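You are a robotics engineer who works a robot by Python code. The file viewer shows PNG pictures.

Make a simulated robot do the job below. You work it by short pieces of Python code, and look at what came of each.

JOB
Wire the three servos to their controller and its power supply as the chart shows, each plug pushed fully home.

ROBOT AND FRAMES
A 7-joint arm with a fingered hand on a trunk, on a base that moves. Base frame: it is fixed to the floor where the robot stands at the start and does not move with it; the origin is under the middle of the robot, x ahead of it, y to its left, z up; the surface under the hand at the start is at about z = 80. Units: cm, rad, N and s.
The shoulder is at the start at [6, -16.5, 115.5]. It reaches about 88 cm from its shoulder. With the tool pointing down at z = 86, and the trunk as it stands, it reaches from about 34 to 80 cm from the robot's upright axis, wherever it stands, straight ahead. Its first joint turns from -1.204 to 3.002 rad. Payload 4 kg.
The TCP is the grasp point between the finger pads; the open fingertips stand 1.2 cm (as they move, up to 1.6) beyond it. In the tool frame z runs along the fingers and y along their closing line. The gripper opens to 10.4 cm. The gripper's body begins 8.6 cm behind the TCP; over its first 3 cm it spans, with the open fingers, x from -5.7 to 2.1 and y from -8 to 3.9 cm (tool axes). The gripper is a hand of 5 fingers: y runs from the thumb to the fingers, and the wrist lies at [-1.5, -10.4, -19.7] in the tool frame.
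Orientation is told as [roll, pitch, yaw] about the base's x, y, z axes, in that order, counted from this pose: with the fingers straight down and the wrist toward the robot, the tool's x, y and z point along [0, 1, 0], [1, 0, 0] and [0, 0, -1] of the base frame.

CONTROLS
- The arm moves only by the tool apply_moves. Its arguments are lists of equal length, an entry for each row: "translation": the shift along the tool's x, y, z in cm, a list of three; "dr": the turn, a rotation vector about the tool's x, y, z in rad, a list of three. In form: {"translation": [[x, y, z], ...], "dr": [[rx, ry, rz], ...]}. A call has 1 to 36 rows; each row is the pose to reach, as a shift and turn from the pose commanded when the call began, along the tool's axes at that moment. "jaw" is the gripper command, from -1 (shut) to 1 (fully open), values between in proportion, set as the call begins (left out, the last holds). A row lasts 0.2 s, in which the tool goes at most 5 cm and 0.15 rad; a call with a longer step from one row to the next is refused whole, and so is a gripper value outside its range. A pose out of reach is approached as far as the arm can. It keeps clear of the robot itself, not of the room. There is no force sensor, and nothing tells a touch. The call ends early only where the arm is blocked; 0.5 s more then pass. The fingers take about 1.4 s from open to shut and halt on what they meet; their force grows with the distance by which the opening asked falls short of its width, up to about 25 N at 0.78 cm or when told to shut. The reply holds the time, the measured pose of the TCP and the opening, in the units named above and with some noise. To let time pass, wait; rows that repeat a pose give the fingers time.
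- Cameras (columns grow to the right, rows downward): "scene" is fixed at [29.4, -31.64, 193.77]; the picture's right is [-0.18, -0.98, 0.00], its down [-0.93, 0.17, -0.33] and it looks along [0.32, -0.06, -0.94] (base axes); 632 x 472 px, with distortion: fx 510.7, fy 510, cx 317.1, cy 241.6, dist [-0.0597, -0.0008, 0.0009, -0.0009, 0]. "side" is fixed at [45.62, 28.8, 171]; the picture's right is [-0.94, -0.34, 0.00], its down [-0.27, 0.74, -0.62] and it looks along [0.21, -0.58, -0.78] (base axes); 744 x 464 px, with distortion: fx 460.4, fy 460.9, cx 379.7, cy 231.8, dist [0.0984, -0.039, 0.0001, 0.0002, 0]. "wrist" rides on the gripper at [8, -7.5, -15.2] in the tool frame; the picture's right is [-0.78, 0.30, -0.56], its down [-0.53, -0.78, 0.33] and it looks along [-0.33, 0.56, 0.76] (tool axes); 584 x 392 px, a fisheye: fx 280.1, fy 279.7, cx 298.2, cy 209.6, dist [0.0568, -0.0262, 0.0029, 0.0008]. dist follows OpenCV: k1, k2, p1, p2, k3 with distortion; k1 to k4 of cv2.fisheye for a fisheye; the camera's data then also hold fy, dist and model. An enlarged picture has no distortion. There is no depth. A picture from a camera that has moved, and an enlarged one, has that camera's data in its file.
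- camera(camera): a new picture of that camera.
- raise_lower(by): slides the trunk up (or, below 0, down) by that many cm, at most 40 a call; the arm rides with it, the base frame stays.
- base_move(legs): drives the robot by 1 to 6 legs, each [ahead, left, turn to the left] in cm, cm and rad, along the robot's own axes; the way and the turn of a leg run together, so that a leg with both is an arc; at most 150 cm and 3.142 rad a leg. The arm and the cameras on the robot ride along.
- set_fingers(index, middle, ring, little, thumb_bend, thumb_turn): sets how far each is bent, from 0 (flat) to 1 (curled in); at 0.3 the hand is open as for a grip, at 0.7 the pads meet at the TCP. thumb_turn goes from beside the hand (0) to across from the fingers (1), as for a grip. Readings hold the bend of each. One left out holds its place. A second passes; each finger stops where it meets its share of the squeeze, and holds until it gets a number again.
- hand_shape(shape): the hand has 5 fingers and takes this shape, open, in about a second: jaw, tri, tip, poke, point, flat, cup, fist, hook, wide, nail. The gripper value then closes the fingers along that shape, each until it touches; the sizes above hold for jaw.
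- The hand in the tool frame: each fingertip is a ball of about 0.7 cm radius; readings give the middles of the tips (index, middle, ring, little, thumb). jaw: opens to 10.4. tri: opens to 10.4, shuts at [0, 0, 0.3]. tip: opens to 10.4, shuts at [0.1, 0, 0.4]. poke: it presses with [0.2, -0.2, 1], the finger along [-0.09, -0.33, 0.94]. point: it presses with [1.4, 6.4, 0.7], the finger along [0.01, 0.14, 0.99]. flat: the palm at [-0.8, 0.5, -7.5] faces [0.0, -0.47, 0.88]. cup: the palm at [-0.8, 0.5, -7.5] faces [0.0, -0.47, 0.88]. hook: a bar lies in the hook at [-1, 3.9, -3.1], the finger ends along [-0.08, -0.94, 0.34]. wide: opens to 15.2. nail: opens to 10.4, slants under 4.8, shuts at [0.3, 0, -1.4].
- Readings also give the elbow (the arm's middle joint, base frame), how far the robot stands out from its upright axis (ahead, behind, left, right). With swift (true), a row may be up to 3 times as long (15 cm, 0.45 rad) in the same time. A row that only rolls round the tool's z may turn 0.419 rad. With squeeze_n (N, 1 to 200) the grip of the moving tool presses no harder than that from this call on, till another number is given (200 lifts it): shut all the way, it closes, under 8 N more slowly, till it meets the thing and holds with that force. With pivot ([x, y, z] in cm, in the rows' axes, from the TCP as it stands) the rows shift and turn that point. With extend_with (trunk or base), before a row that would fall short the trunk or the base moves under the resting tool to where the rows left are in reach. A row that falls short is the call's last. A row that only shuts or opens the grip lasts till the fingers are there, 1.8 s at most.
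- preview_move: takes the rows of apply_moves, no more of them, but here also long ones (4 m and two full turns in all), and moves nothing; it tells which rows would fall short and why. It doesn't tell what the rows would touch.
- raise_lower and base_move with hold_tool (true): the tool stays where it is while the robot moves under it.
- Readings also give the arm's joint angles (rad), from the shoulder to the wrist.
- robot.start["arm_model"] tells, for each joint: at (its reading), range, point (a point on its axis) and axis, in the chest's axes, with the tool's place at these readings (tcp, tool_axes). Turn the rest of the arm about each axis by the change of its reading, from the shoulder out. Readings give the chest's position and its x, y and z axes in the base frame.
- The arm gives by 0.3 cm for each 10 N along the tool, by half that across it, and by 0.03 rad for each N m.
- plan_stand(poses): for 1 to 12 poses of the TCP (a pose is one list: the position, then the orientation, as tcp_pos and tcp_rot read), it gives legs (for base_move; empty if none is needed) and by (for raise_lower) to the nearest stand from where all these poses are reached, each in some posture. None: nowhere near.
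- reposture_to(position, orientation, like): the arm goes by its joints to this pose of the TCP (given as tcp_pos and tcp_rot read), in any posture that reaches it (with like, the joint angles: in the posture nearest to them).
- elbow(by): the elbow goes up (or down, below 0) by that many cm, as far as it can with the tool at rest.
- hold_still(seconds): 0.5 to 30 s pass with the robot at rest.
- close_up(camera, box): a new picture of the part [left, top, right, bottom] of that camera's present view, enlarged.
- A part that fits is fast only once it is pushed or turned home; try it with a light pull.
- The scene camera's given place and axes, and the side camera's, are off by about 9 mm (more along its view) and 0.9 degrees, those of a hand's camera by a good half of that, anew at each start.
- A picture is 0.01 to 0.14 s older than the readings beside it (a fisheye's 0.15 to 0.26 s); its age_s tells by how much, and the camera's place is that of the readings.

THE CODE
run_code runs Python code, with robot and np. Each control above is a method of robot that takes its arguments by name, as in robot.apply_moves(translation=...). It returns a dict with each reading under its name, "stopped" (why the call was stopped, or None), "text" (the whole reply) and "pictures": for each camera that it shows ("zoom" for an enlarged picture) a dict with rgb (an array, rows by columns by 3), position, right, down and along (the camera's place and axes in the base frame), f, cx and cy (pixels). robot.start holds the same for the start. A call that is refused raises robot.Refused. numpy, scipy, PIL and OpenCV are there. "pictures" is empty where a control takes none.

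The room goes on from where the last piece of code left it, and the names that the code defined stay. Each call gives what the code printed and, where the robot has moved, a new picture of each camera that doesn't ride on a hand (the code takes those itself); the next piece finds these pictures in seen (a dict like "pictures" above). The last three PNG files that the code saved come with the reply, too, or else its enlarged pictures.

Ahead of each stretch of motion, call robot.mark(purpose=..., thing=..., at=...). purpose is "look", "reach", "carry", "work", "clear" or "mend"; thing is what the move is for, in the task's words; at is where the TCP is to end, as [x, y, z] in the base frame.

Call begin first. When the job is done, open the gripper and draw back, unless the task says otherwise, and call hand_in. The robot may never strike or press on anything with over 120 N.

Request:
begin()

```text
The code runs in /workdir/runs/start0.
t: 0.0
tcp_pos: [44.2, -13.97, 115.09]
tcp_rot: [-0.001, 0.001, 0.001]
gripper_width: 10.35
shape: jaw
bend: [0.3, 0.3, 0.3, 0.3, 0.3, 0.97]
fingertips: [[0.65, 5.74, 0.33], [-1.09, 5.89, 0.42], [-2.7, 5.91, 0.01], [-4.27, 5.76, -1.89], [-0.04, -5.93, 0.24]]
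joint angles: [1.524, 0.833, -0.78, 2.197, -1.822, 2.012, -2.018]
elbow: [30.24, -40.56, 115.94]
trunk travel left (down, up): [-65.0, 26.0]
robot x, y, heading: [0.15, 0.24, -0.001]
stands out: [51.8, 24.0, 24.0, 48.7]
chest position: [0.2, -0.38, 115.5]
chest axes: [[1.0, 0.0, -0.0022], [0.0, 1.0, 0.0027], [0.0022, -0.0027, 1.0]]
at 0 s; pictures: scene, side
```

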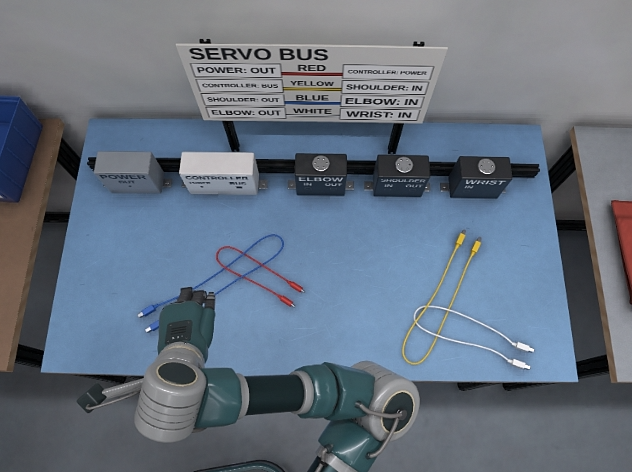

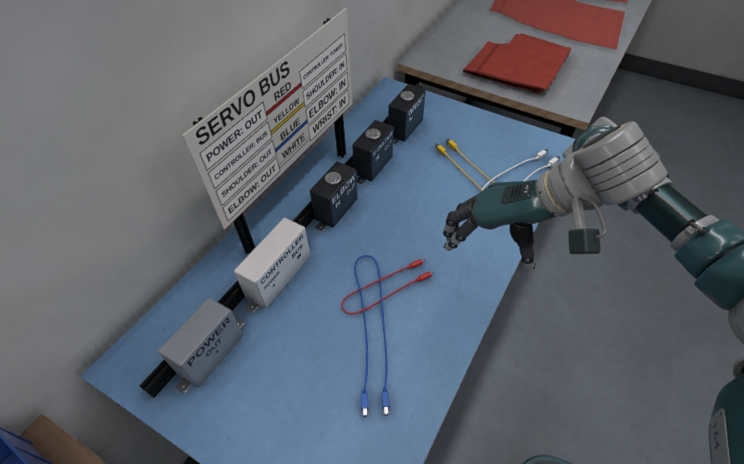

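```python
import json
print({k:(v if k!='pictures' else None) for k,v in robot.start.items() if k!='text'})
for k,p in robot.start['pictures'].items():
    print(k,{a:b for a,b in p.items() if a!='rgb'})
from PIL import Image
def save(p,name):
    Image.fromarray(p['rgb']).save(name)
r=robot.close_up(camera='scene',box=[165,30,465,140]); print(r['text']); 
z=r['pictures']['zoom']; print({a:b for a,b in z.items() if a!='rgb'}, z['rgb'].shape); save(z,'a.png')
r=robot.close_up(camera='scene',box=[85,135,285,215]); save(r['pictures']['zoom'],'b.png')
r=robot.close_up(camera='scene',box=[280,135,530,215]); save(r['pictures']['zoom'],'c.png')
```

```text
{'stopped': None, 't': 0.0, 'tcp_pos': [44.2, -13.97, 115.09], 'tcp_rot': [-0.001, 0.001, 0.001], 'gripper_width': 10.35, 'shape': 'jaw', 'bend': [0.3, 0.3, 0.3, 0.3, 0.3, 0.97], 'fingertips': [[0.65, 5.74, 0.33], [-1.09, 5.89, 0.42], [-2.7, 5.91, 0.01], [-4.27, 5.76, -1.89], [-0.04, -5.93, 0.24]], 'joint angles': [1.524, 0.833, -0.78, 2.197, -1.822, 2.012, -2.018], 'elbow': [30.24, -40.56, 115.94], 'trunk travel left (down, up)': [-65.0, 26.0], 'robot x, y, heading': [0.15, 0.24, -0.001], 'stands out': [51.8, 24.0, 24.0, 48.7], 'chest position': [0.2, -0.38, 115.5], 'chest axes': [[1.0, 0.0, -0.0022], [0.0, 1.0, 0.0027], [0.0022, -0.0027, 1.0]], 'pictures': None, 'arm_model': {'at': [1.52367, 0.83235, -0.77999, 2.19685, -1.82143, 2.01167, -2.01708], 'range': [[-1.15192, 2.96706], [-0.40143, 2.56563], [-2.56563, 2.56563], [0.03491, 2.51327], [-2.86234, 2.86234], [-2.00713, 2.00713], [-3.00197, 3.00197]], 'point': [[5.74, -9.19, 0.03], [5.74, -16.19, 0.05], [12.6, -23.73, -0.24], [29.71, -40.38, 0.46], [31.99, -32.64, 7.08], [33.14, -14.83, 19.53], [36.46, -14.85, 15.15]], 'axis': [[0.0, -1.0, 0.0027], [-0.0448, -0.0027, -0.999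], [0.6725, -0.7395, -0.0282], [-0.4936, -0.4766, 0.7274], [0.0528, 0.8185, 0.5721], [-0.7185, 0.429, -0.5475], [0.6047, -0.0037, -0.7965]], 'slides': [False, False, False, False, False, False, False], 'tcp': [43.65, -13.42, -0.17], 'tool_axes': [[-0.0001, 1.0, -0.0047], [1.0, 0.0001, 0.0036], [0.0036, -0.0047, -1.0]]}}
scene {'position': array([ 29.4 , -31.64, 193.77]), 'right': array([-0.1838, -0.983 ,  0.    ]), 'down': array([-0.9287,  0.1737, -0.3277]), 'along': array([ 0.3221, -0.0602, -0.9448]), 'f': 510.7, 'cx': 317.1, 'cy': 241.6, 'fy': 510.0, 'dist': array([-0.0597, -0.0008,  0.0009, -0.0009,  0.    ]), 'model': 'radial', 'age_s': 0.026}
wrist {'position': array([ 36.79,  -5.94, 130.37]), 'right': array([ 0.2966, -0.7771,  0.5552]), 'down': array([-0.7776, -0.534 , -0.3319]), 'along': array([ 0.5544, -0.3333, -0.7627]), 'f': 280.1, 'cx': 298.2, 'cy': 209.6, 'fy': 279.7, 'dist': array([ 0.0568, -0.0262,  0.0029,  0.0008]), 'model': 'fisheye', 'age_s': 0.161}
side {'position': array([ 45.62,  28.8 , 171.  ]), 'right': array([-0.9409, -0.3386,  0.    ]), 'down': array([-0.2655,  0.7378, -0.6207]), 'along': array([ 0.2101, -0.584 , -0.7841]), 'f': 460.4, 'cx': 379.7, 'cy': 231.8, 'fy': 460.9, 'dist': array([ 0.0984, -0.039 ,  0.0001,  0.0002,  0.    ]), 'model': 'radial', 'age_s': 0.025}
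2.07 times; it has an f, cx and cy of its own
{'position': array([ 29.4 , -31.64, 193.77]), 'right': array([-0.1838, -0.983 ,  0.    ]), 'down': array([-0.9287,  0.1737, -0.3277]), 'along': array([ 0.3221, -0.0602, -0.9448]), 'f': 1057.8, 'cx': 319.9, 'cy': 525.2, 'age_s': 0.026} (472, 632, 3)
at 0 s; pictures: a.png, b.png, c.png
```

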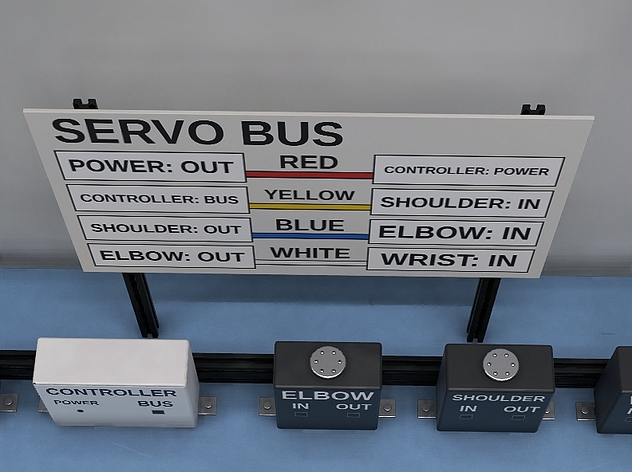

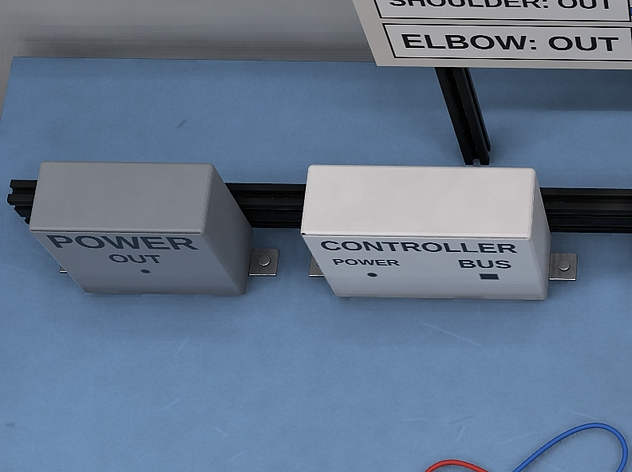

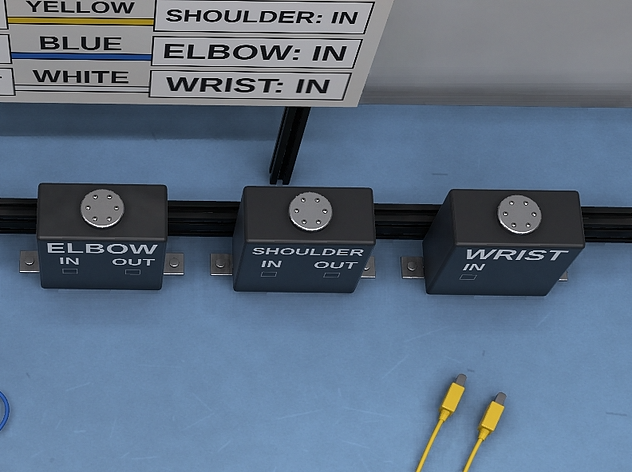

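```python
Z={}
def cu(cam,box,name):
    r=robot.close_up(camera=cam,box=box); z=r['pictures']['zoom']; Z[name]=z; save(z,name+'.png'); print(name,r['text'][:80], z['rgb'].shape); return z
cu('scene',[250,255,330,315],'s_red')
cu('scene',[430,215,510,275],'s_yel')
cu('scene',[475,325,555,385],'s_whi')
```

```text
s_red 7.85 times; it has an f, cx and cy of its own (472, 632, 3)
s_yel 7.75 times; it has an f, cx and cy of its own (472, 632, 3)
s_whi 7.58 times; it has an f, cx and cy of its own (472, 632, 3)
at 0 s; pictures: s_red.png, s_yel.png, s_whi.png
```

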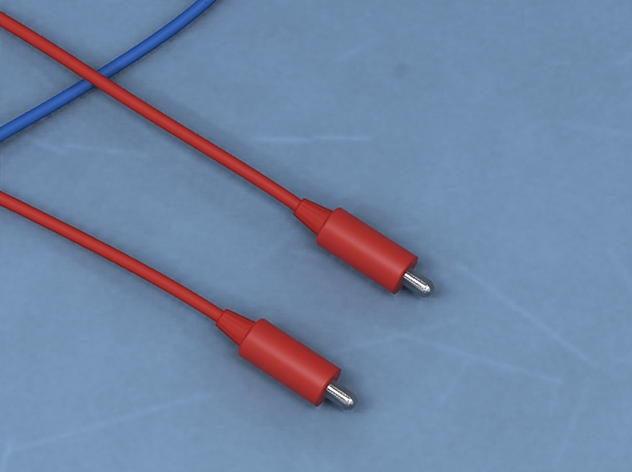

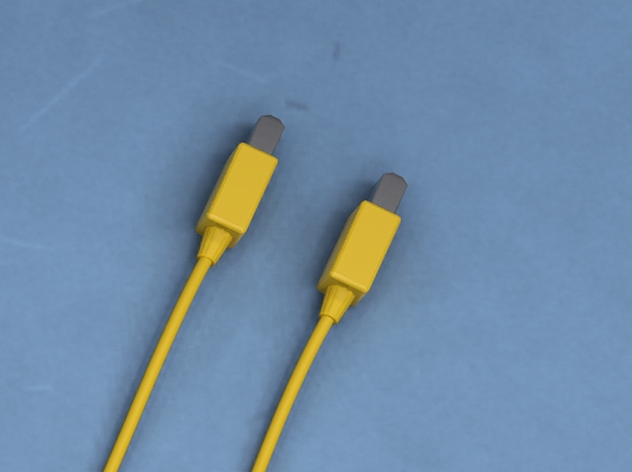

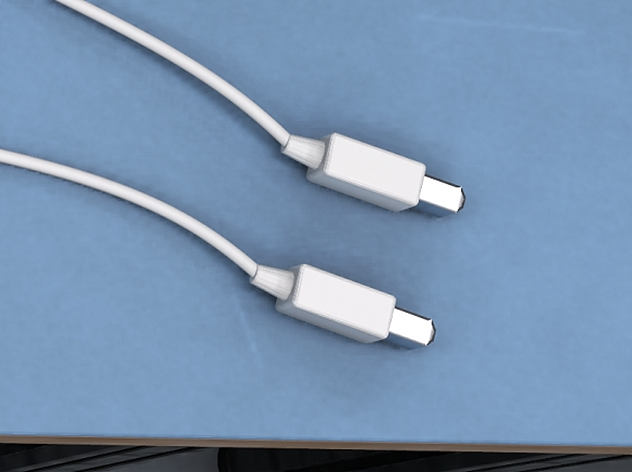

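```python
cu('side',[320,360,440,440],'d_blu')
cu('side',[350,230,470,310],'d_red')
cu('side',[410,110,570,210],'d_yel')
```

```text
d_blu 5.97 times; it has an f, cx and cy of its own (462, 744, 3)
d_red 5.80 times; it has an f, cx and cy of its own (462, 744, 3)
d_yel 4.65 times; it has an f, cx and cy of its own (462, 744, 3)
at 0 s; pictures: d_blu.png, d_red.png, d_yel.png
```

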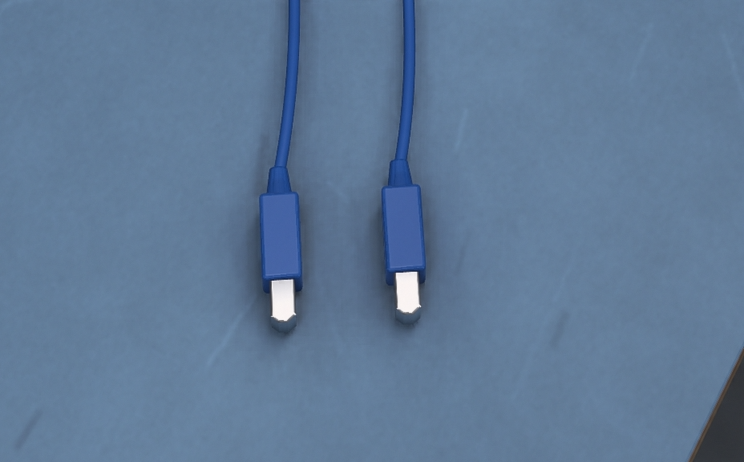

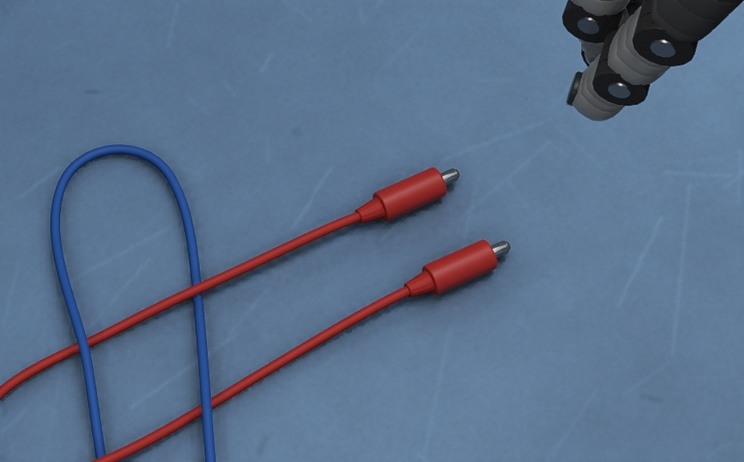

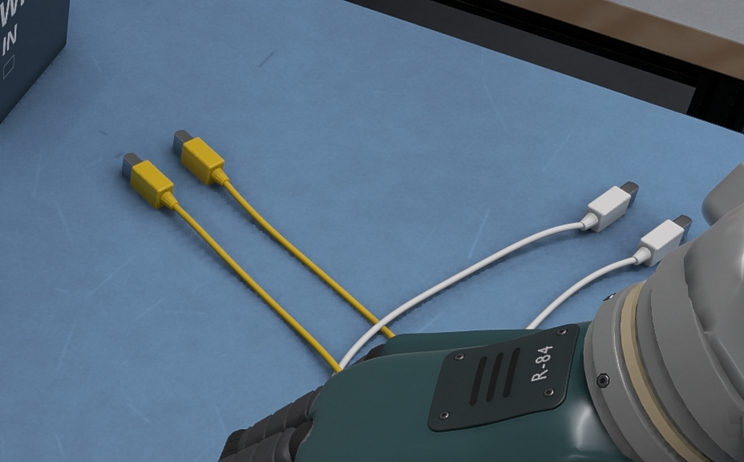

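```python
cu('side',[150,200,350,400],'d_box1')
cu('side',[290,70,450,240],'d_box2')
r=robot.camera(camera='wrist'); Z['w0']=r['pictures']['wrist']; save(Z['w0'],'w0.png')
```

```text
d_box1 2.34 times; it has an f, cx and cy of its own (462, 744, 3)
d_box2 2.75 times; it has an f, cx and cy of its own (462, 744, 3)
at 0 s; pictures: d_box1.png, d_box2.png, w0.png
```

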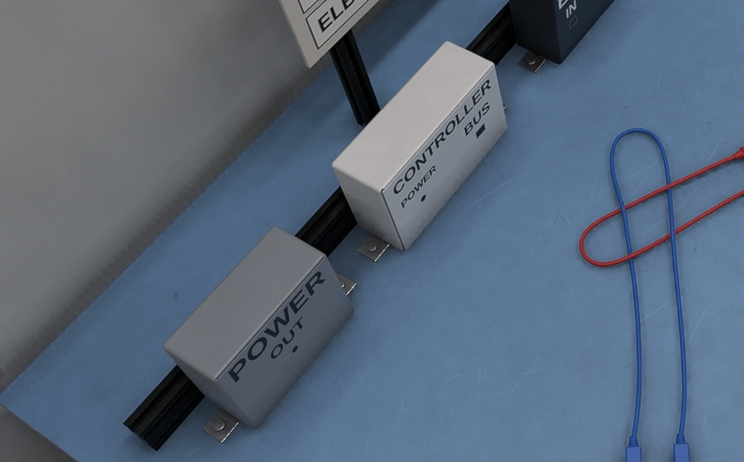

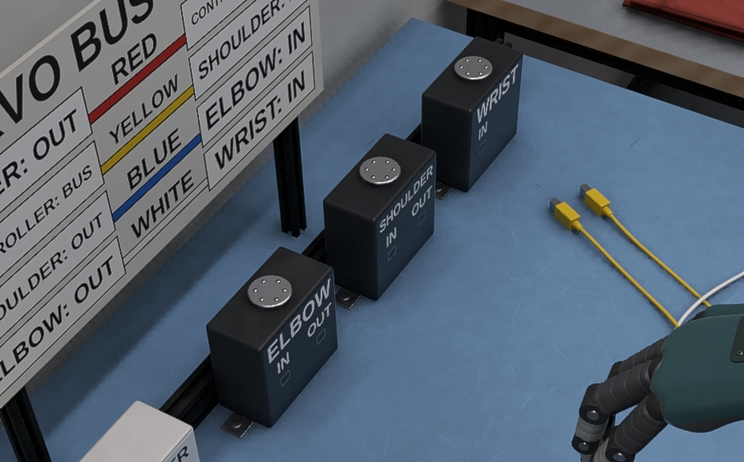

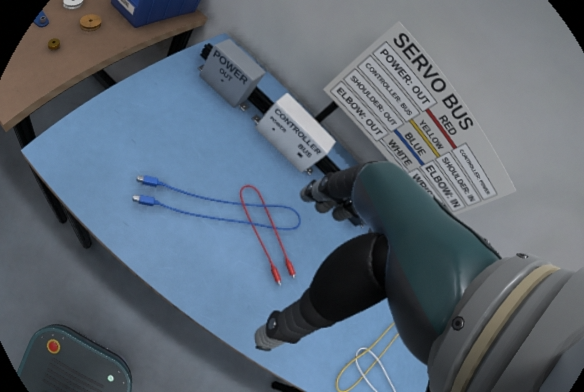

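```python
cu('scene',[90,145,170,205],'s_pow')
cu('scene',[175,145,270,210],'s_con')
cu('scene',[282,145,362,205],'s_elb')
```

```text
s_pow 7.68 times; it has an f, cx and cy of its own (472, 632, 3)
s_con 6.59 times; it has an f, cx and cy of its own (472, 632, 3)
s_elb 7.82 times; it has an f, cx and cy of its own (472, 632, 3)
at 0 s; pictures: s_pow.png, s_con.png, s_elb.png
```

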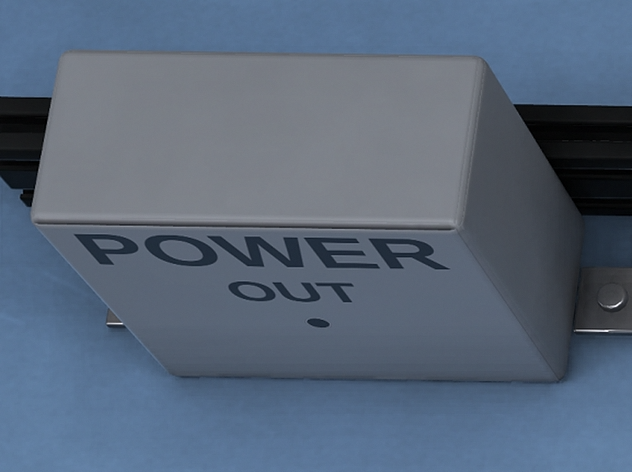

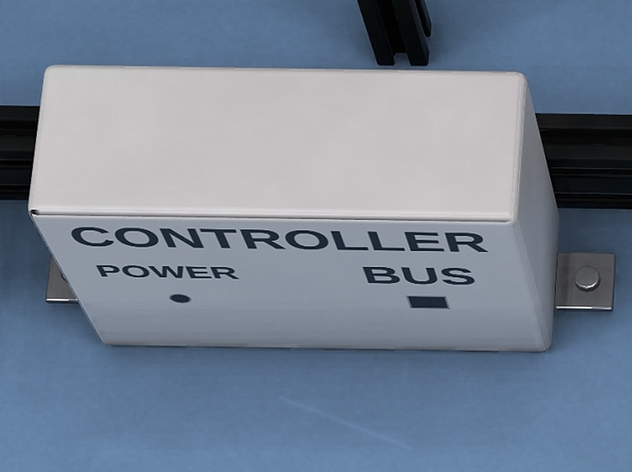

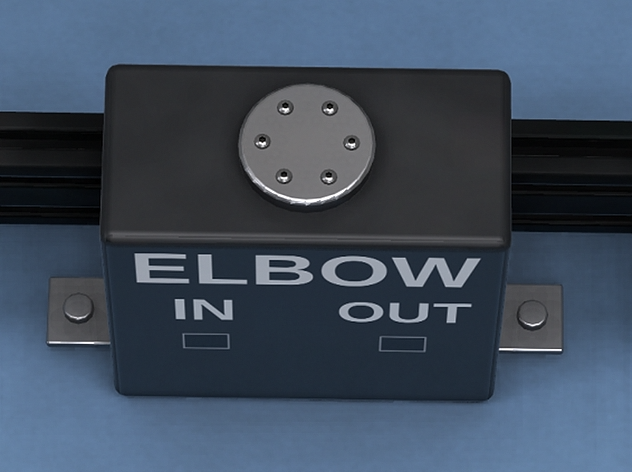

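```python
cu('scene',[362,145,442,205],'s_sho')
cu('scene',[438,148,518,208],'s_wri')
cu('scene',[120,285,200,345],'s_blu')
```

```text
s_sho 7.78 times; it has an f, cx and cy of its own (472, 632, 3)
s_wri 7.69 times; it has an f, cx and cy of its own (472, 632, 3)
s_blu 7.73 times; it has an f, cx and cy of its own (472, 632, 3)
at 0 s; pictures: s_sho.png, s_wri.png, s_blu.png
```

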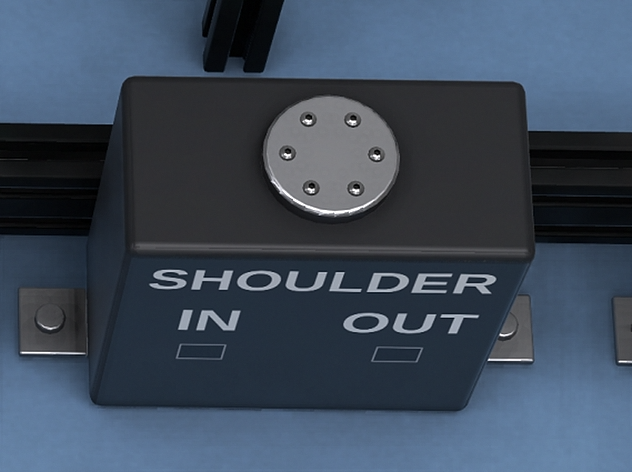

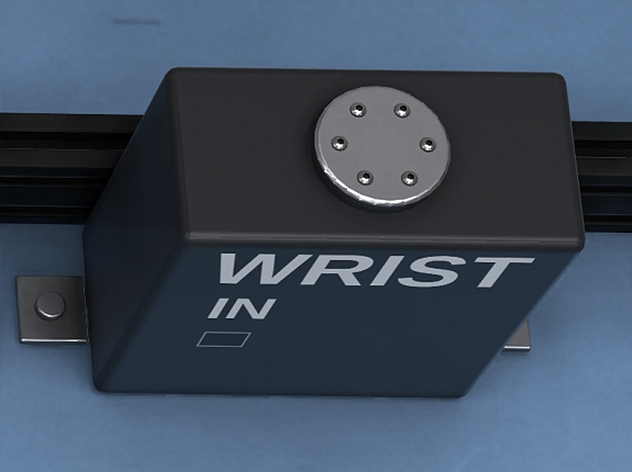

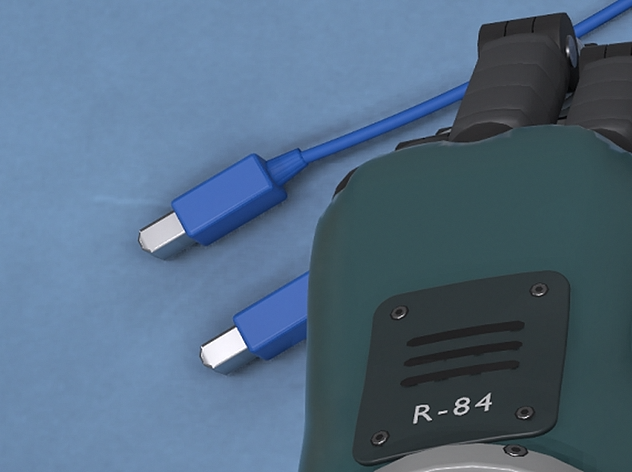

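```python
cu('side',[150,295,270,395],'d_pow')
cu('side',[220,215,340,315],'d_con')
cu('side',[290,155,390,235],'d_elb')
```

```text
d_pow 4.68 times; it has an f, cx and cy of its own (462, 744, 3)
d_con 4.64 times; it has an f, cx and cy of its own (462, 744, 3)
d_elb 5.80 times; it has an f, cx and cy of its own (462, 744, 3)
at 0 s; pictures: d_pow.png, d_con.png, d_elb.png
```

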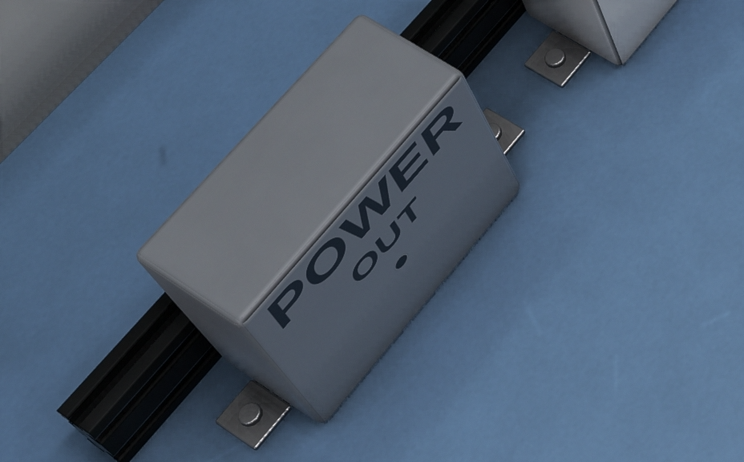

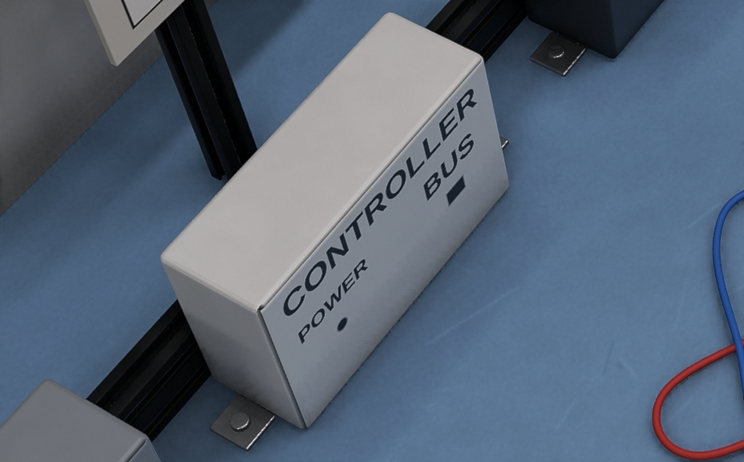

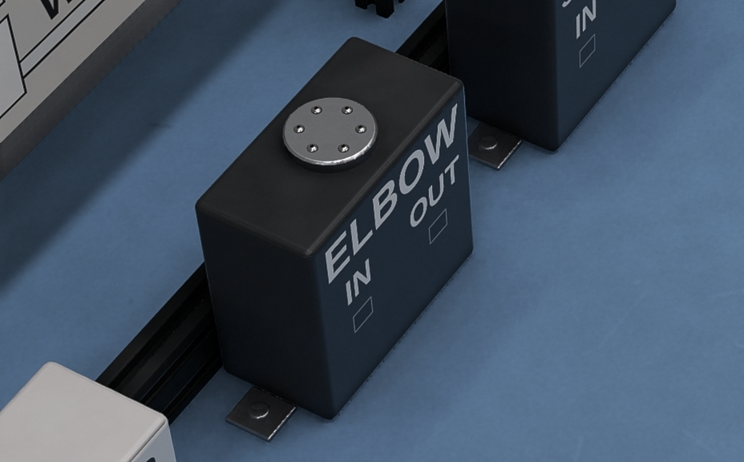

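```python
cu('side',[330,112,430,187],'d_sho')
cu('side',[360,75,460,150],'d_wri')
cu('wrist',[190,30,350,190],'w0_box')
```

```text
d_sho 6.22 times; it has an f, cx and cy of its own (462, 744, 3)
d_wri 6.27 times; it has an f, cx and cy of its own (462, 744, 3)
w0_box 2.98 times; it has an f, cx and cy of its own (584, 584, 3)
at 0 s; pictures: d_sho.png, d_wri.png, w0_box.png
```

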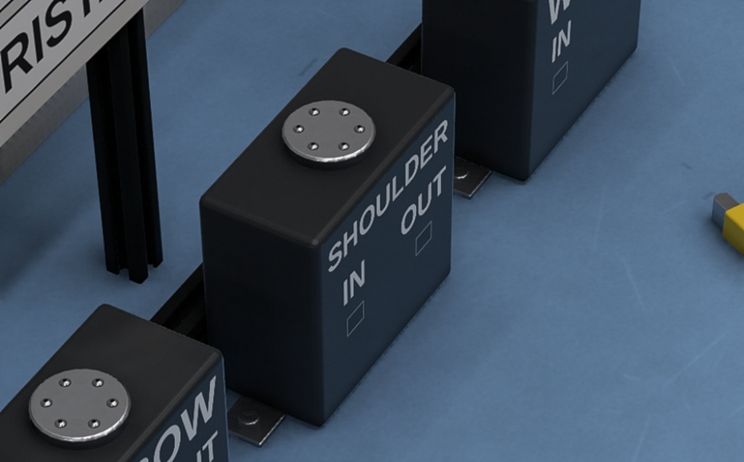

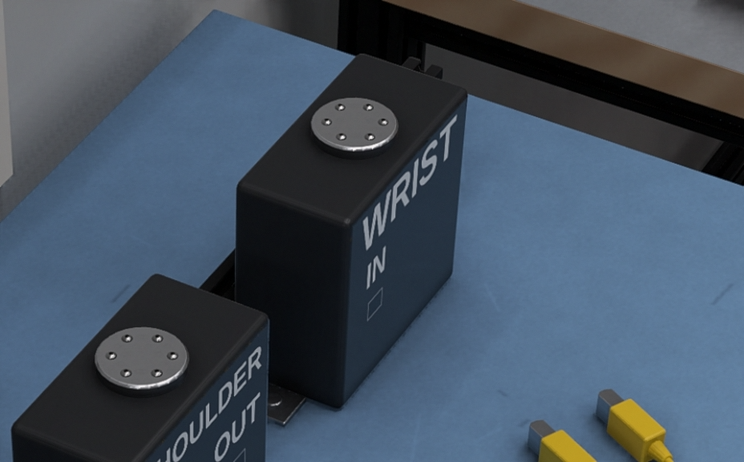

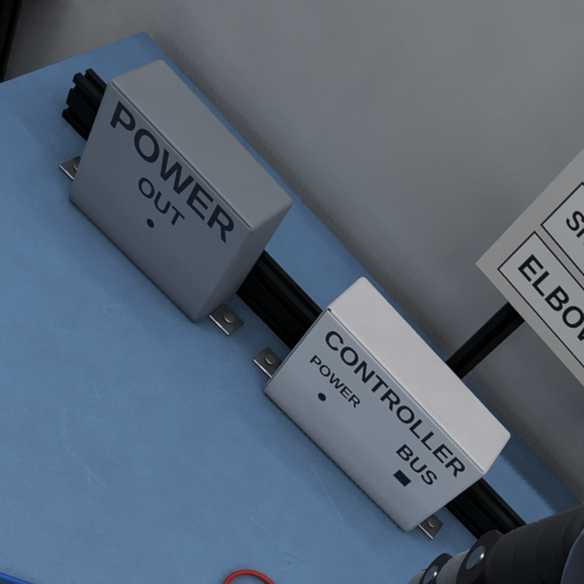

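```python
import cv2
from scipy.spatial.transform import Rotation as Rot
from scipy.optimize import least_squares
np.set_printoptions(precision=3,suppress=True,linewidth=160)
def camR(p): 
    M=np.array([p['right'],p['down'],p['along']],float).T
    u,s,vt=np.linalg.svd(M); return u@vt
def ray_c(p,uv):
    u,v=uv
    K=np.array([[p['f'],0,p['cx']],[0,p.get('fy',p['f']),p['cy']],[0,0,1.]])
    if p.get('model')=='fisheye':
        x=cv2.fisheye.undistortPoints(np.array([[[u,v]]],float),K,np.array(p['dist'],float))[0,0]
    elif p.get('model')=='radial':
        x=cv2.undistortPoints(np.array([[[u,v]]],float),K,np.array(p['dist'],float))[0,0]
    else: x=[(u-p['cx'])/p['f'],(v-p['cy'])/p['f']]
    d=np.array([x[0],x[1],1.]); return d/np.linalg.norm(d)
def ray(p,uv): return np.array(p['position'],float), camR(p)@ray_c(p,uv)
def tri(rays):
    A=np.zeros((3,3));b=np.zeros(3)
    for o,d in rays:
        M=np.eye(3)-np.outer(d,d);A+=M;b+=M@o
    X=np.linalg.solve(A,b)
    return X,[float(np.linalg.norm(np.cross(X-o,d))) for o,d in rays]
def onz(p,uv,z):
    o,d=ray(p,uv); return o+d*(z-o[2])/d[2]
obs={
'P_OUT':[('s_pow',(318,323)),('d_pow',(402,262)),('w0_box',(150,223))],
'C_POW':[('s_con',(180,298)),('d_con',(342,324)),('w0_box',(322,397))],
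'C_BUS':[('s_con',(428,302)),('d_con',(456,191)),('w0_box',(403,478))],
'E_IN':[('s_elb',(206,341)),('d_elb',(362.5,315))],
'E_OUT':[('s_elb',(402,344)),('d_elb',(438,227))],
'S_IN':[('s_sho',(201,352)),('d_sho',(355,319))],
'S_OUT':[('s_sho',(396,355)),('d_sho',(423,238))],
'W_IN':[('s_wri',(224,339)),('d_wri',(374.5,304))],
'r1tip':[('s_red',(432,290)),('d_red',(459,173))],
'r2tip':[('s_red',(353,404)),('d_red',(510,245))],
'r1boot':[('s_red',(298,208)),('d_red',(358,216))],
'r2boot':[('s_red',(220,318)),('d_red',(407,290))],
'y1boot':[('s_yel',(206,260)),('d_yel',(175,205))],
'y2boot':[('s_yel',(328,318)),('d_yel',(225,182))],
'w1boot':[('s_whi',(285,145)),('d_yel',(584,225))],
'w2boot':[('s_whi',(254,274)),('d_yel',(636,260))],
'b1boot':[('s_blu',(303,157)),('d_blu',(280,167))],
}
for k,v in obs.items():
    X,e=tri([ray(Z[n],uv) for n,uv in v]); print(k,X,np.round(e,2))
print({a:b for a,b in Z['w0_box'].items() if a!='rgb'})
```

```text
P_OUT [88.886  3.313 84.067] [0.65 0.12 0.76]
C_POW [ 85.639 -13.706  84.056] [0.62 0.3  0.85]
C_BUS [ 83.948 -22.455  84.071] [0.64 0.35 0.9 ]
E_IN [ 80.681 -39.014  84.028] [0.31 0.31]
E_OUT [ 79.473 -44.806  84.147] [0.34 0.34]
S_IN [ 76.936 -57.412  84.278] [0.46 0.46]
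S_OUT [ 75.744 -63.16   84.441] [0.51 0.51]
W_IN [ 73.247 -75.788  84.5  ] [0.59 0.59]
r1tip [ 56.649 -33.892  80.912] [0.12 0.12]
r2tip [ 53.729 -31.09   81.084] [0.1 0.1]
r1boot [ 59.856 -30.509  80.811] [0.18 0.18]
r2boot [ 56.985 -27.762  80.887] [0.14 0.14]
y1boot [ 60.753 -70.539  81.311] [0.52 0.52]
y2boot [ 58.344 -73.628  81.308] [0.54 0.54]
w1boot [ 36.913 -76.381  82.102] [0.49 0.49]
w2boot [ 33.586 -74.416  82.068] [0.46 0.46]
b1boot [59.518 -0.74  80.72 ] [0.12 0.12]
{'position': array([ 36.79,  -5.94, 130.37]), 'right': array([ 0.297, -0.777,  0.555]), 'down': array([-0.778, -0.534, -0.332]), 'along': array([ 0.554, -0.333, -0.763]), 'f': 834.1, 'cx': 396.3, 'cy': 642.3, 'age_s': 0.161}
at 0 s; pictures: none, as the robot has not moved
```

```python
cu('scene',[505,335,541,375],'s_whi2')
cu('side',[352,385,400,421],'d_blu2')
cu('side',[428,132,472,164],'d_yel2')
```

```text
s_whi2 11.44 times; it has an f, cx and cy of its own (472, 632, 3)
d_blu2 13.29 times; it has an f, cx and cy of its own (462, 744, 3)
d_yel2 14.52 times; it has an f, cx and cy of its own (462, 744, 3)
at 0 s; pictures: s_whi2.png, d_blu2.png, d_yel2.png
```

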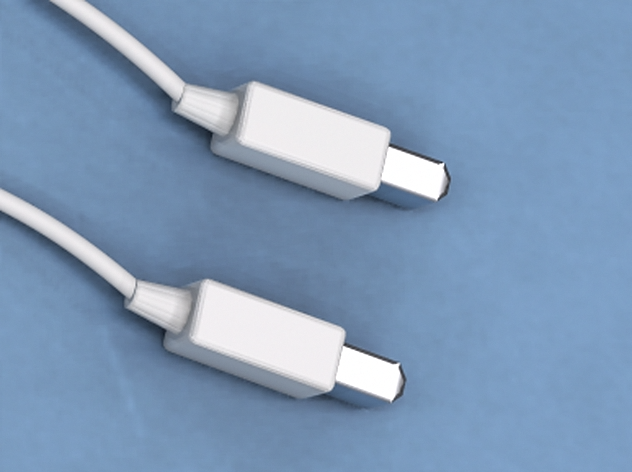

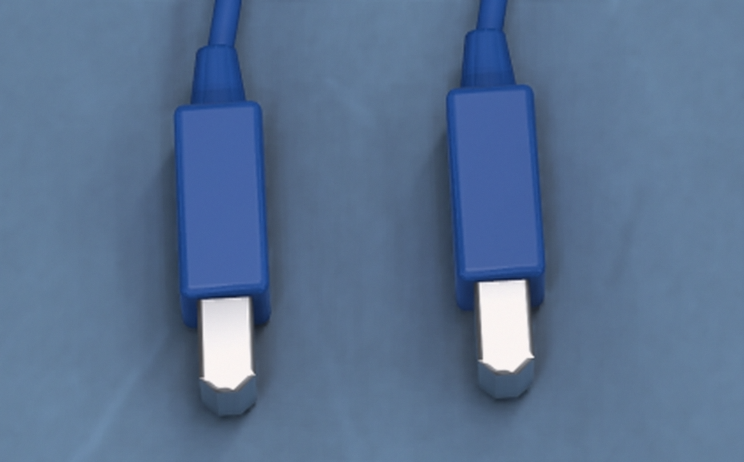

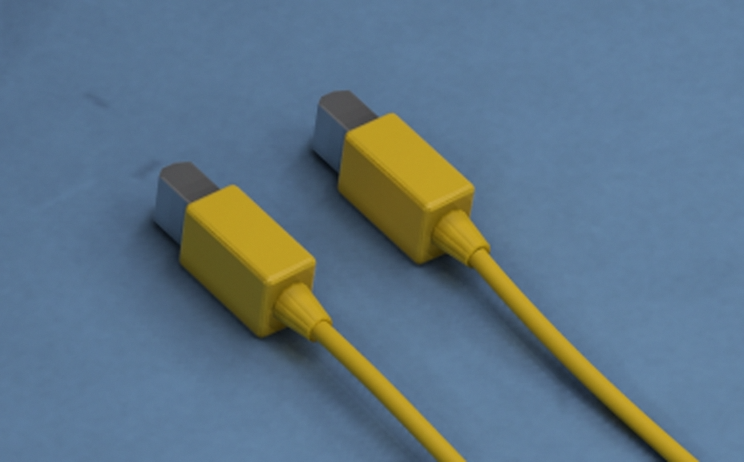

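```python
cu('wrist',[122,165,172,215],'w0_blu')
cu('scene',[448,224,490,260],'s_yel2')
cu('scene',[132,300,168,336],'s_blu2')
```

```text
w0_blu 7.78 times; it has an f, cx and cy of its own (584, 584, 3)
s_yel2 13.00 times; it has an f, cx and cy of its own (472, 632, 3)
s_blu2 12.94 times; it has an f, cx and cy of its own (472, 632, 3)
at 0 s; pictures: w0_blu.png, s_yel2.png, s_blu2.png
```

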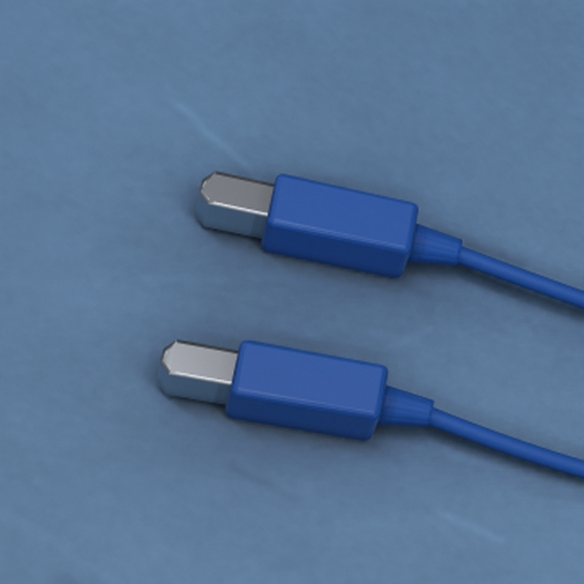

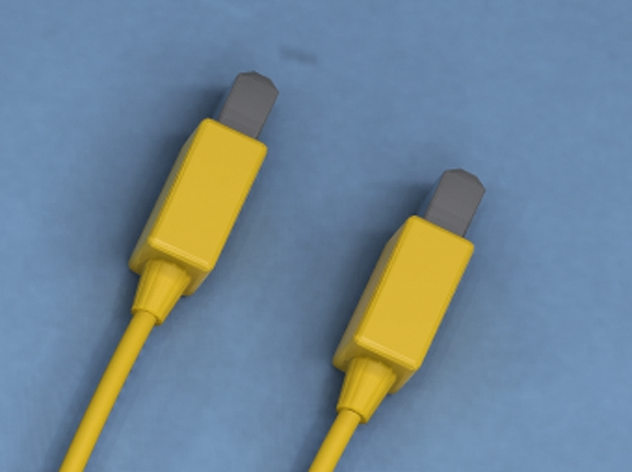

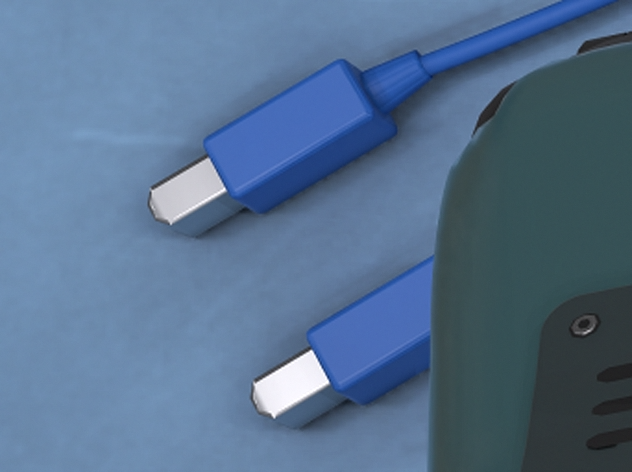

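```python
def proj(p,X):
    X=np.atleast_2d(X); Xc=(X-np.array(p['position']))@camR(p)
    K=np.array([[p['f'],0,p['cx']],[0,p.get('fy',p['f']),p['cy']],[0,0,1.]])
    if p.get('model')=='fisheye':
        return cv2.fisheye.projectPoints(Xc[None].copy(),np.zeros(3),np.zeros(3),K,np.array(p['dist'],float))[0][0]
    if p.get('model')=='radial':
        return cv2.projectPoints(Xc.copy(),np.zeros(3),np.zeros(3),K,np.array(p['dist'],float))[0][:,0]
    return np.c_[p['f']*Xc[:,0]/Xc[:,2]+p['cx'],p['f']*Xc[:,1]/Xc[:,2]+p['cy']]
def height(p,top,bot,z0=80):
    B=onz(p,bot,z0); o,d=ray(p,top)
    X,e=tri([(o,d),(B,np.array([0,0,1.]))]); return X[2]-z0
print('h w0',height(Z['w0_blu'],(410,250),(403,277)))
print('h s',height(Z['s_blu2'],(230,197),(258,213)))
print('h d',height(Z['d_yel2'],(270,284),(260,337)), height(Z['d_yel2'],(430,211),(420,265)))
for n,pts in [('w0_blu',[(275,174),(418,203),(410,250),(269,221)]),('s_blu2',[(203,142),(345,58),(372,113),(230,197)]),('d_blu2',[(175,105),(261,101),(268,290),(183,294)])]:
    P=np.array([onz(Z[n],q,81.6) for q in pts]); print(n,np.linalg.norm(P-np.roll(P,1,0),axis=1),P.mean(0))
# metal
for n,pts in [('w0_blu',[(213,171),(274,184),(268,216),(207,203)]),('d_blu2',[(199,298),(252,296),(255,377),(202,379)])]:
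    P=np.array([onz(Z[n],q,81.4) for q in pts]); print(n,np.linalg.norm(P-np.roll(P,1,0),axis=1),P.mean(0))
print('metal h',height(Z['w0_blu'],(207,203),(203,226),80.2),height(Z['d_yel2'],(160,175),(153,219),80.2))
U=np.array([0.981,-0.194,0]);V=np.array([0.194,0.981,0])
def onplane(p,uv,X0,n):
    o,d=ray(p,uv); return o+d*((X0-o)@n)/(d@n)
for n,X0,pts in [('s_elb',[80.68,-39.01,84.03],[(183,333.5),(228.5,334),(229,348.5),(184,348)]),('d_elb',[80.68,-39.01,84.03],[(353,316),(371,297),(372,314),(354.5,333)]),('s_con',[83.95,-22.45,84.07],[(408,295.5),(447,296),(448,309),(410,308.5)])]:
    P=np.array([onplane(Z[n],q,np.array(X0),U) for q in pts]); print(n,np.linalg.norm(P-np.roll(P,1,0),axis=1))
cu('scene',[298,180,318,196],'s_e_in')
cu('side',[328,196,348,212],'d_e_in')
cu('wrist',[288,142,314,168],'w0_bus')
```

```text
h w0 1.4414361622687295
h s 1.4866344846579693
h d 1.407300579828373 1.427861845574725
w0_blu [1.112 2.716 1.154 2.658] [59.008  2.23  81.6  ]
s_blu2 [1.108 2.708 1.113 2.701] [58.743  1.396 81.6  ]
d_blu2 [2.721 1.258 2.721 1.22 ] [58.462  1.615 81.6  ]
w0_blu [0.758 1.114 0.767 1.108] [58.266  3.987 81.4  ]
d_blu2 [1.136 0.762 1.136 0.756] [57.705  3.396 81.4  ]
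metal h 1.158044349866941 1.1629559361586104
s_elb [1.032 1.377 1.033 1.373]
d_elb [1.083 1.359 1.059 1.333]
s_con [1.097 1.397 1.101 1.373]
s_e_in 14.90 times; it has an f, cx and cy of its own (472, 632, 3)
d_e_in 16.13 times; it has an f, cx and cy of its own (462, 744, 3)
w0_bus 7.78 times; it has an f, cx and cy of its own (584, 584, 3)
at 0 s; pictures: s_e_in.png, d_e_in.png, w0_bus.png
```

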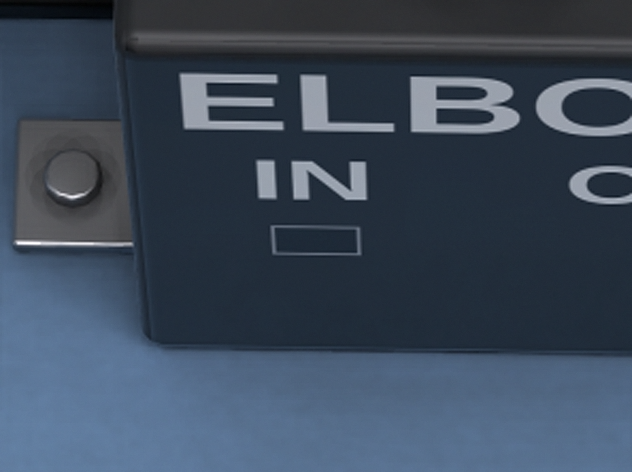

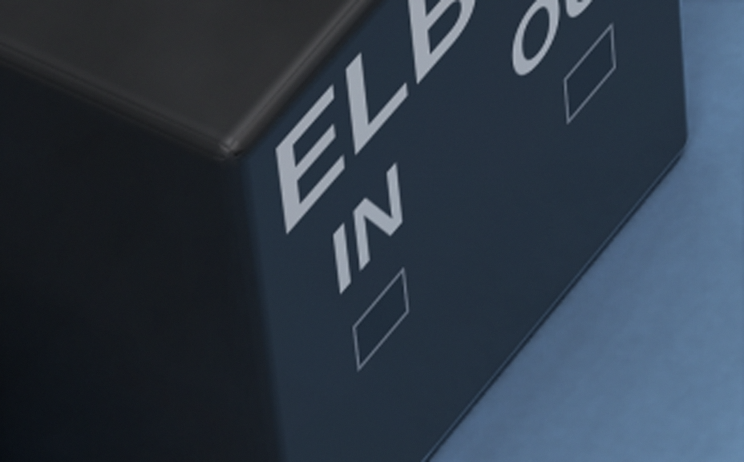

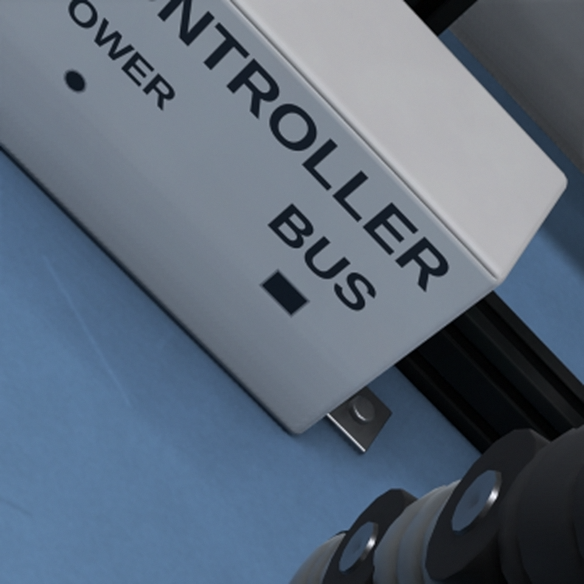

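```python
cu('scene',[200,225,310,310],'s_x1')
cu('scene',[390,285,490,375],'s_x2')
cu('wrist',[225,175,310,250],'w0_x1')
```

```text
s_x1 5.53 times; it has an f, cx and cy of its own (472, 632, 3)
s_x2 5.16 times; it has an f, cx and cy of its own (472, 632, 3)
w0_x1 6.71 times; it has an f, cx and cy of its own (584, 584, 3)
at 0 s; pictures: s_x1.png, s_x2.png, w0_x1.png
```

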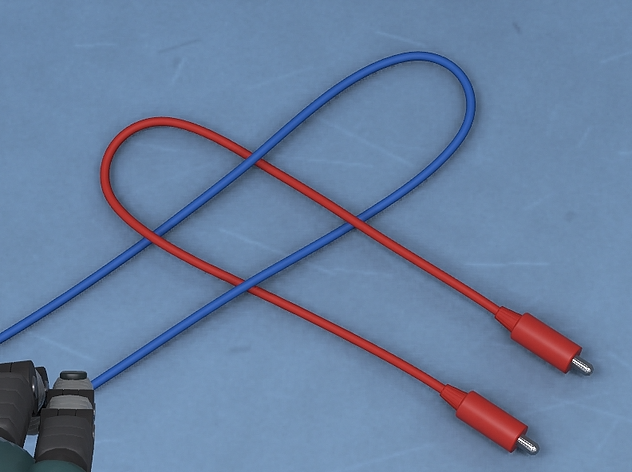

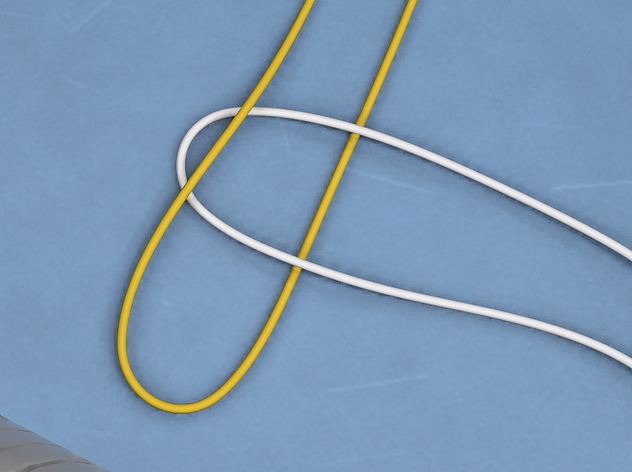

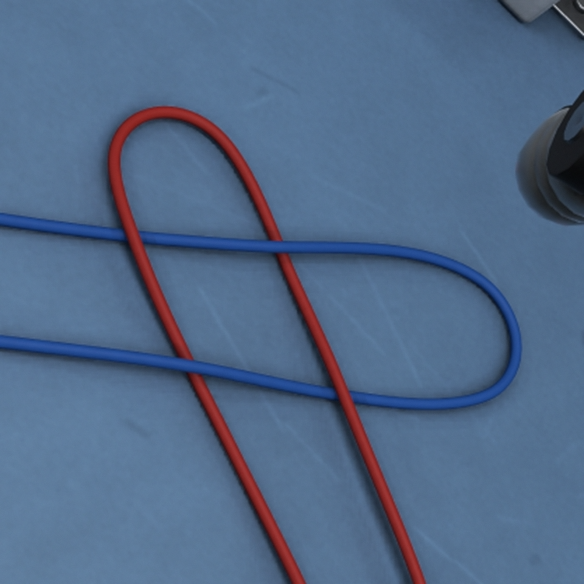

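```python
S0=robot.start['pictures']['scene']; D0=robot.start['pictures']['side']; W0=robot.start['pictures']['wrist']
U=np.array([0.981,-0.194,0]);U/=np.linalg.norm(U);EZ=np.array([0,0,1.]);V=np.cross(EZ,U)
def uvz(X): X=np.array(X); return np.array([X@U,X@V,X@EZ]).T
for q in [(42,372),(577,381),(88,119),(541,125),(300,377)]: print('table',uvz(onz(S0,q,80)))
def plen(p,pts,z=80.3):
    P=np.array([onz(p,q,z) for q in pts]); return np.linalg.norm(np.diff(P,axis=0),axis=1).sum()
print('red',plen(Z['s_x1'],[(497,313),(357,222),(255,158),(200,130),(160,121),(125,132),(105,170),(115,205),(155,238),(245,285),(350,333),(443,391)]))
print('blue',plen(D0,[(365,388),(367,350),(364,315),(360,290),(356,270),(358,260),(367,256),(376,262),(380,280),(382,310),(385,350),(385,387)]))
print('yellow',plen(S0,[(456,250),(446,275),(430,303),(414,325),(404,345),(405,358),(414,363),(426,356),(436,338),(448,308),(462,278),(472,257)]))
print('white',plen(S0,[(511,343),(490,328),(460,315),(438,307),(424,307),(415,316),(418,325),(432,334),(450,340),(478,346),(495,351),(507,360)]))
for k,v in obs.items():
    X,e=tri([ray(Z[n],uv) for n,uv in v]); print(k,uvz(X))
# box heights, chart
for nm,a in [('con top fl',[('s_con',(31,211)),('d_con',(258,307))]),('con bot fl',[('s_con',(103,344)),('d_con',(305,429))]),('con top bl',[('s_con',(47,67)),('d_con',(161,258))]),('elb top fl',[('s_elb',(104,240)),('d_elb',(310,253))]),('elb bot fl',[('s_elb',(117,394)),('d_elb',(331,419))])]:
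    X,e=tri([ray(Z[n],uv) for n,uv in a]); print(nm,uvz(X),e)
for a,b in [((203,120),(222,228)),((176,44),(184,136)),((423,123),(353,100)),((447,48),(346,9))]:
    X,e=tri([ray(S0,a),ray(D0,b)]); print('chart',uvz(X),e)
AM=robot.start['arm_model']
Q0=np.array(AM['at']);QR=np.array(AM['range']);JP=np.array(AM['point']);JA=np.array(AM['axis']);JA/=np.linalg.norm(JA,axis=1)[:,None]
T0=np.array(AM['tcp']);RT0=np.array(AM['tool_axes']).T
u_,s_,vt_=np.linalg.svd(RT0);RT0=u_@vt_
def rv(w): return cv2.Rodrigues(np.array(w,float))[0]
def fk(q,full=False):
    R=np.eye(3);t=np.zeros(3);P=[];A=[]
    for i in range(7):
        P.append(R@JP[i]+t);A.append(R@JA[i])
        Ri=rv(JA[i]*(q[i]-Q0[i])); ti=JP[i]-Ri@JP[i]
        t=R@ti+t;R=R@Ri
    if full: return R@T0+t,R@RT0,np.array(P),np.array(A)
    return R@T0+t,R@RT0
RREF=np.array([[0,1,0],[1,0,0],[0,0,-1.]]).T
def e2R(e): return Rot.from_euler('xyz',e).as_matrix()@RREF
def R2e(R): return Rot.from_matrix(R@RREF.T).as_euler('xyz')
print(fk(Q0))
```

```text
table [43.329 35.467 80.   ]
table [ 42.611 -82.386  80.   ]
table [107.857  35.356  80.   ]
table [107.298 -83.     80.   ]
table [ 43.315 -21.549  80.   ]
red 37.92094466679423
blue 65.81497196449945
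yellow 60.05597649496771
white 47.346002818177546
P_OUT [86.554 20.494 84.067]
C_POW [86.671  3.169 84.056]
C_BUS [86.709 -5.743 84.071]
E_IN [ 86.717 -22.621  84.028]
E_OUT [ 86.656 -28.537  84.147]
S_IN [ 86.613 -41.396  84.278]
S_OUT [ 86.558 -47.266  84.441]
W_IN [ 86.558 -60.138  84.5  ]
r1tip [ 62.148 -22.258  80.912]
r2tip [ 58.74  -20.075  81.084]
r1boot [ 64.637 -18.317  80.811]
r2boot [ 61.288 -16.179  80.887]
y1boot [ 73.283 -57.413  81.311]
y2boot [ 71.519 -60.91   81.308]
w1boot [ 51.03  -67.768  82.102]
w2boot [ 47.385 -66.486  82.068]
b1boot [58.531 10.82  80.72 ]
con top fl [87.141  6.441 89.996] [0.15524330163184138, 0.15524330163186528]
con bot fl [87.091  6.524 79.137] [0.13737281787699698, 0.13737281787702602]
con top bl [92.887  6.548 89.625] [0.1390377938330328, 0.13903779383304044]
elb top fl [ 86.818 -19.799  90.561] [0.3231044431378689, 0.3231044431378806]
elb bot fl [ 86.813 -19.774  79.857] [0.3033141332277836, 0.3033141332278097]
chart [99.047  1.33  94.167] [0.4871608773644951, 0.4871608773644771]
chart [ 99.11    1.112 118.876] [0.17152221881738208, 0.17152221881736404]
chart [ 97.953 -48.212  95.909] [0.7216565264083393, 0.7216565264083464]
chart [ 98.66  -48.129 119.428] [0.4870554055178356, 0.48705540551781434]
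(array([ 43.65, -13.42,  -0.17]), array([[-0.   ,  1.   ,  0.004],
       [ 1.   ,  0.   , -0.005],
       [-0.005,  0.004, -1.   ]]))
at 0 s; pictures: none, as the robot has not moved
```

```python
import time
for i in range(4):
    t0=time.time(); r=robot.camera(camera='wrist'); p=r['pictures']['wrist']
    print(round(time.time()-t0,2),{k:v for k,v in r.items() if k not in('pictures','text')},p['position'],p['along'])
print(r['text'])
cu('scene',[0,330,632,472],'s_front')
cu('wrist',[0,130,330,392],'w0_front')
cu('side',[400,200,744,464],'d_front')
```

```text
1.83 {'stopped': None, 'taken': ''} [ 36.79  -5.94 130.37] [ 0.554 -0.333 -0.763]
1.95 {'stopped': None, 'taken': ''} [ 36.79  -5.94 130.37] [ 0.554 -0.333 -0.763]
0.76 {'stopped': None, 'taken': ''} [ 36.79  -5.94 130.37] [ 0.554 -0.333 -0.763]
0.56 {'stopped': None, 'taken': ''} [ 36.79  -5.94 130.37] [ 0.554 -0.333 -0.763]
taken
s_front 0.96 times; it has an f, cx and cy of its own (472, 632, 3)
w0_front 0.80 times; it has an f, cx and cy of its own (584, 584, 3)
d_front 1.78 times; it has an f, cx and cy of its own (462, 744, 3)
at 0 s; pictures: s_front.png, w0_front.png, d_front.png
```

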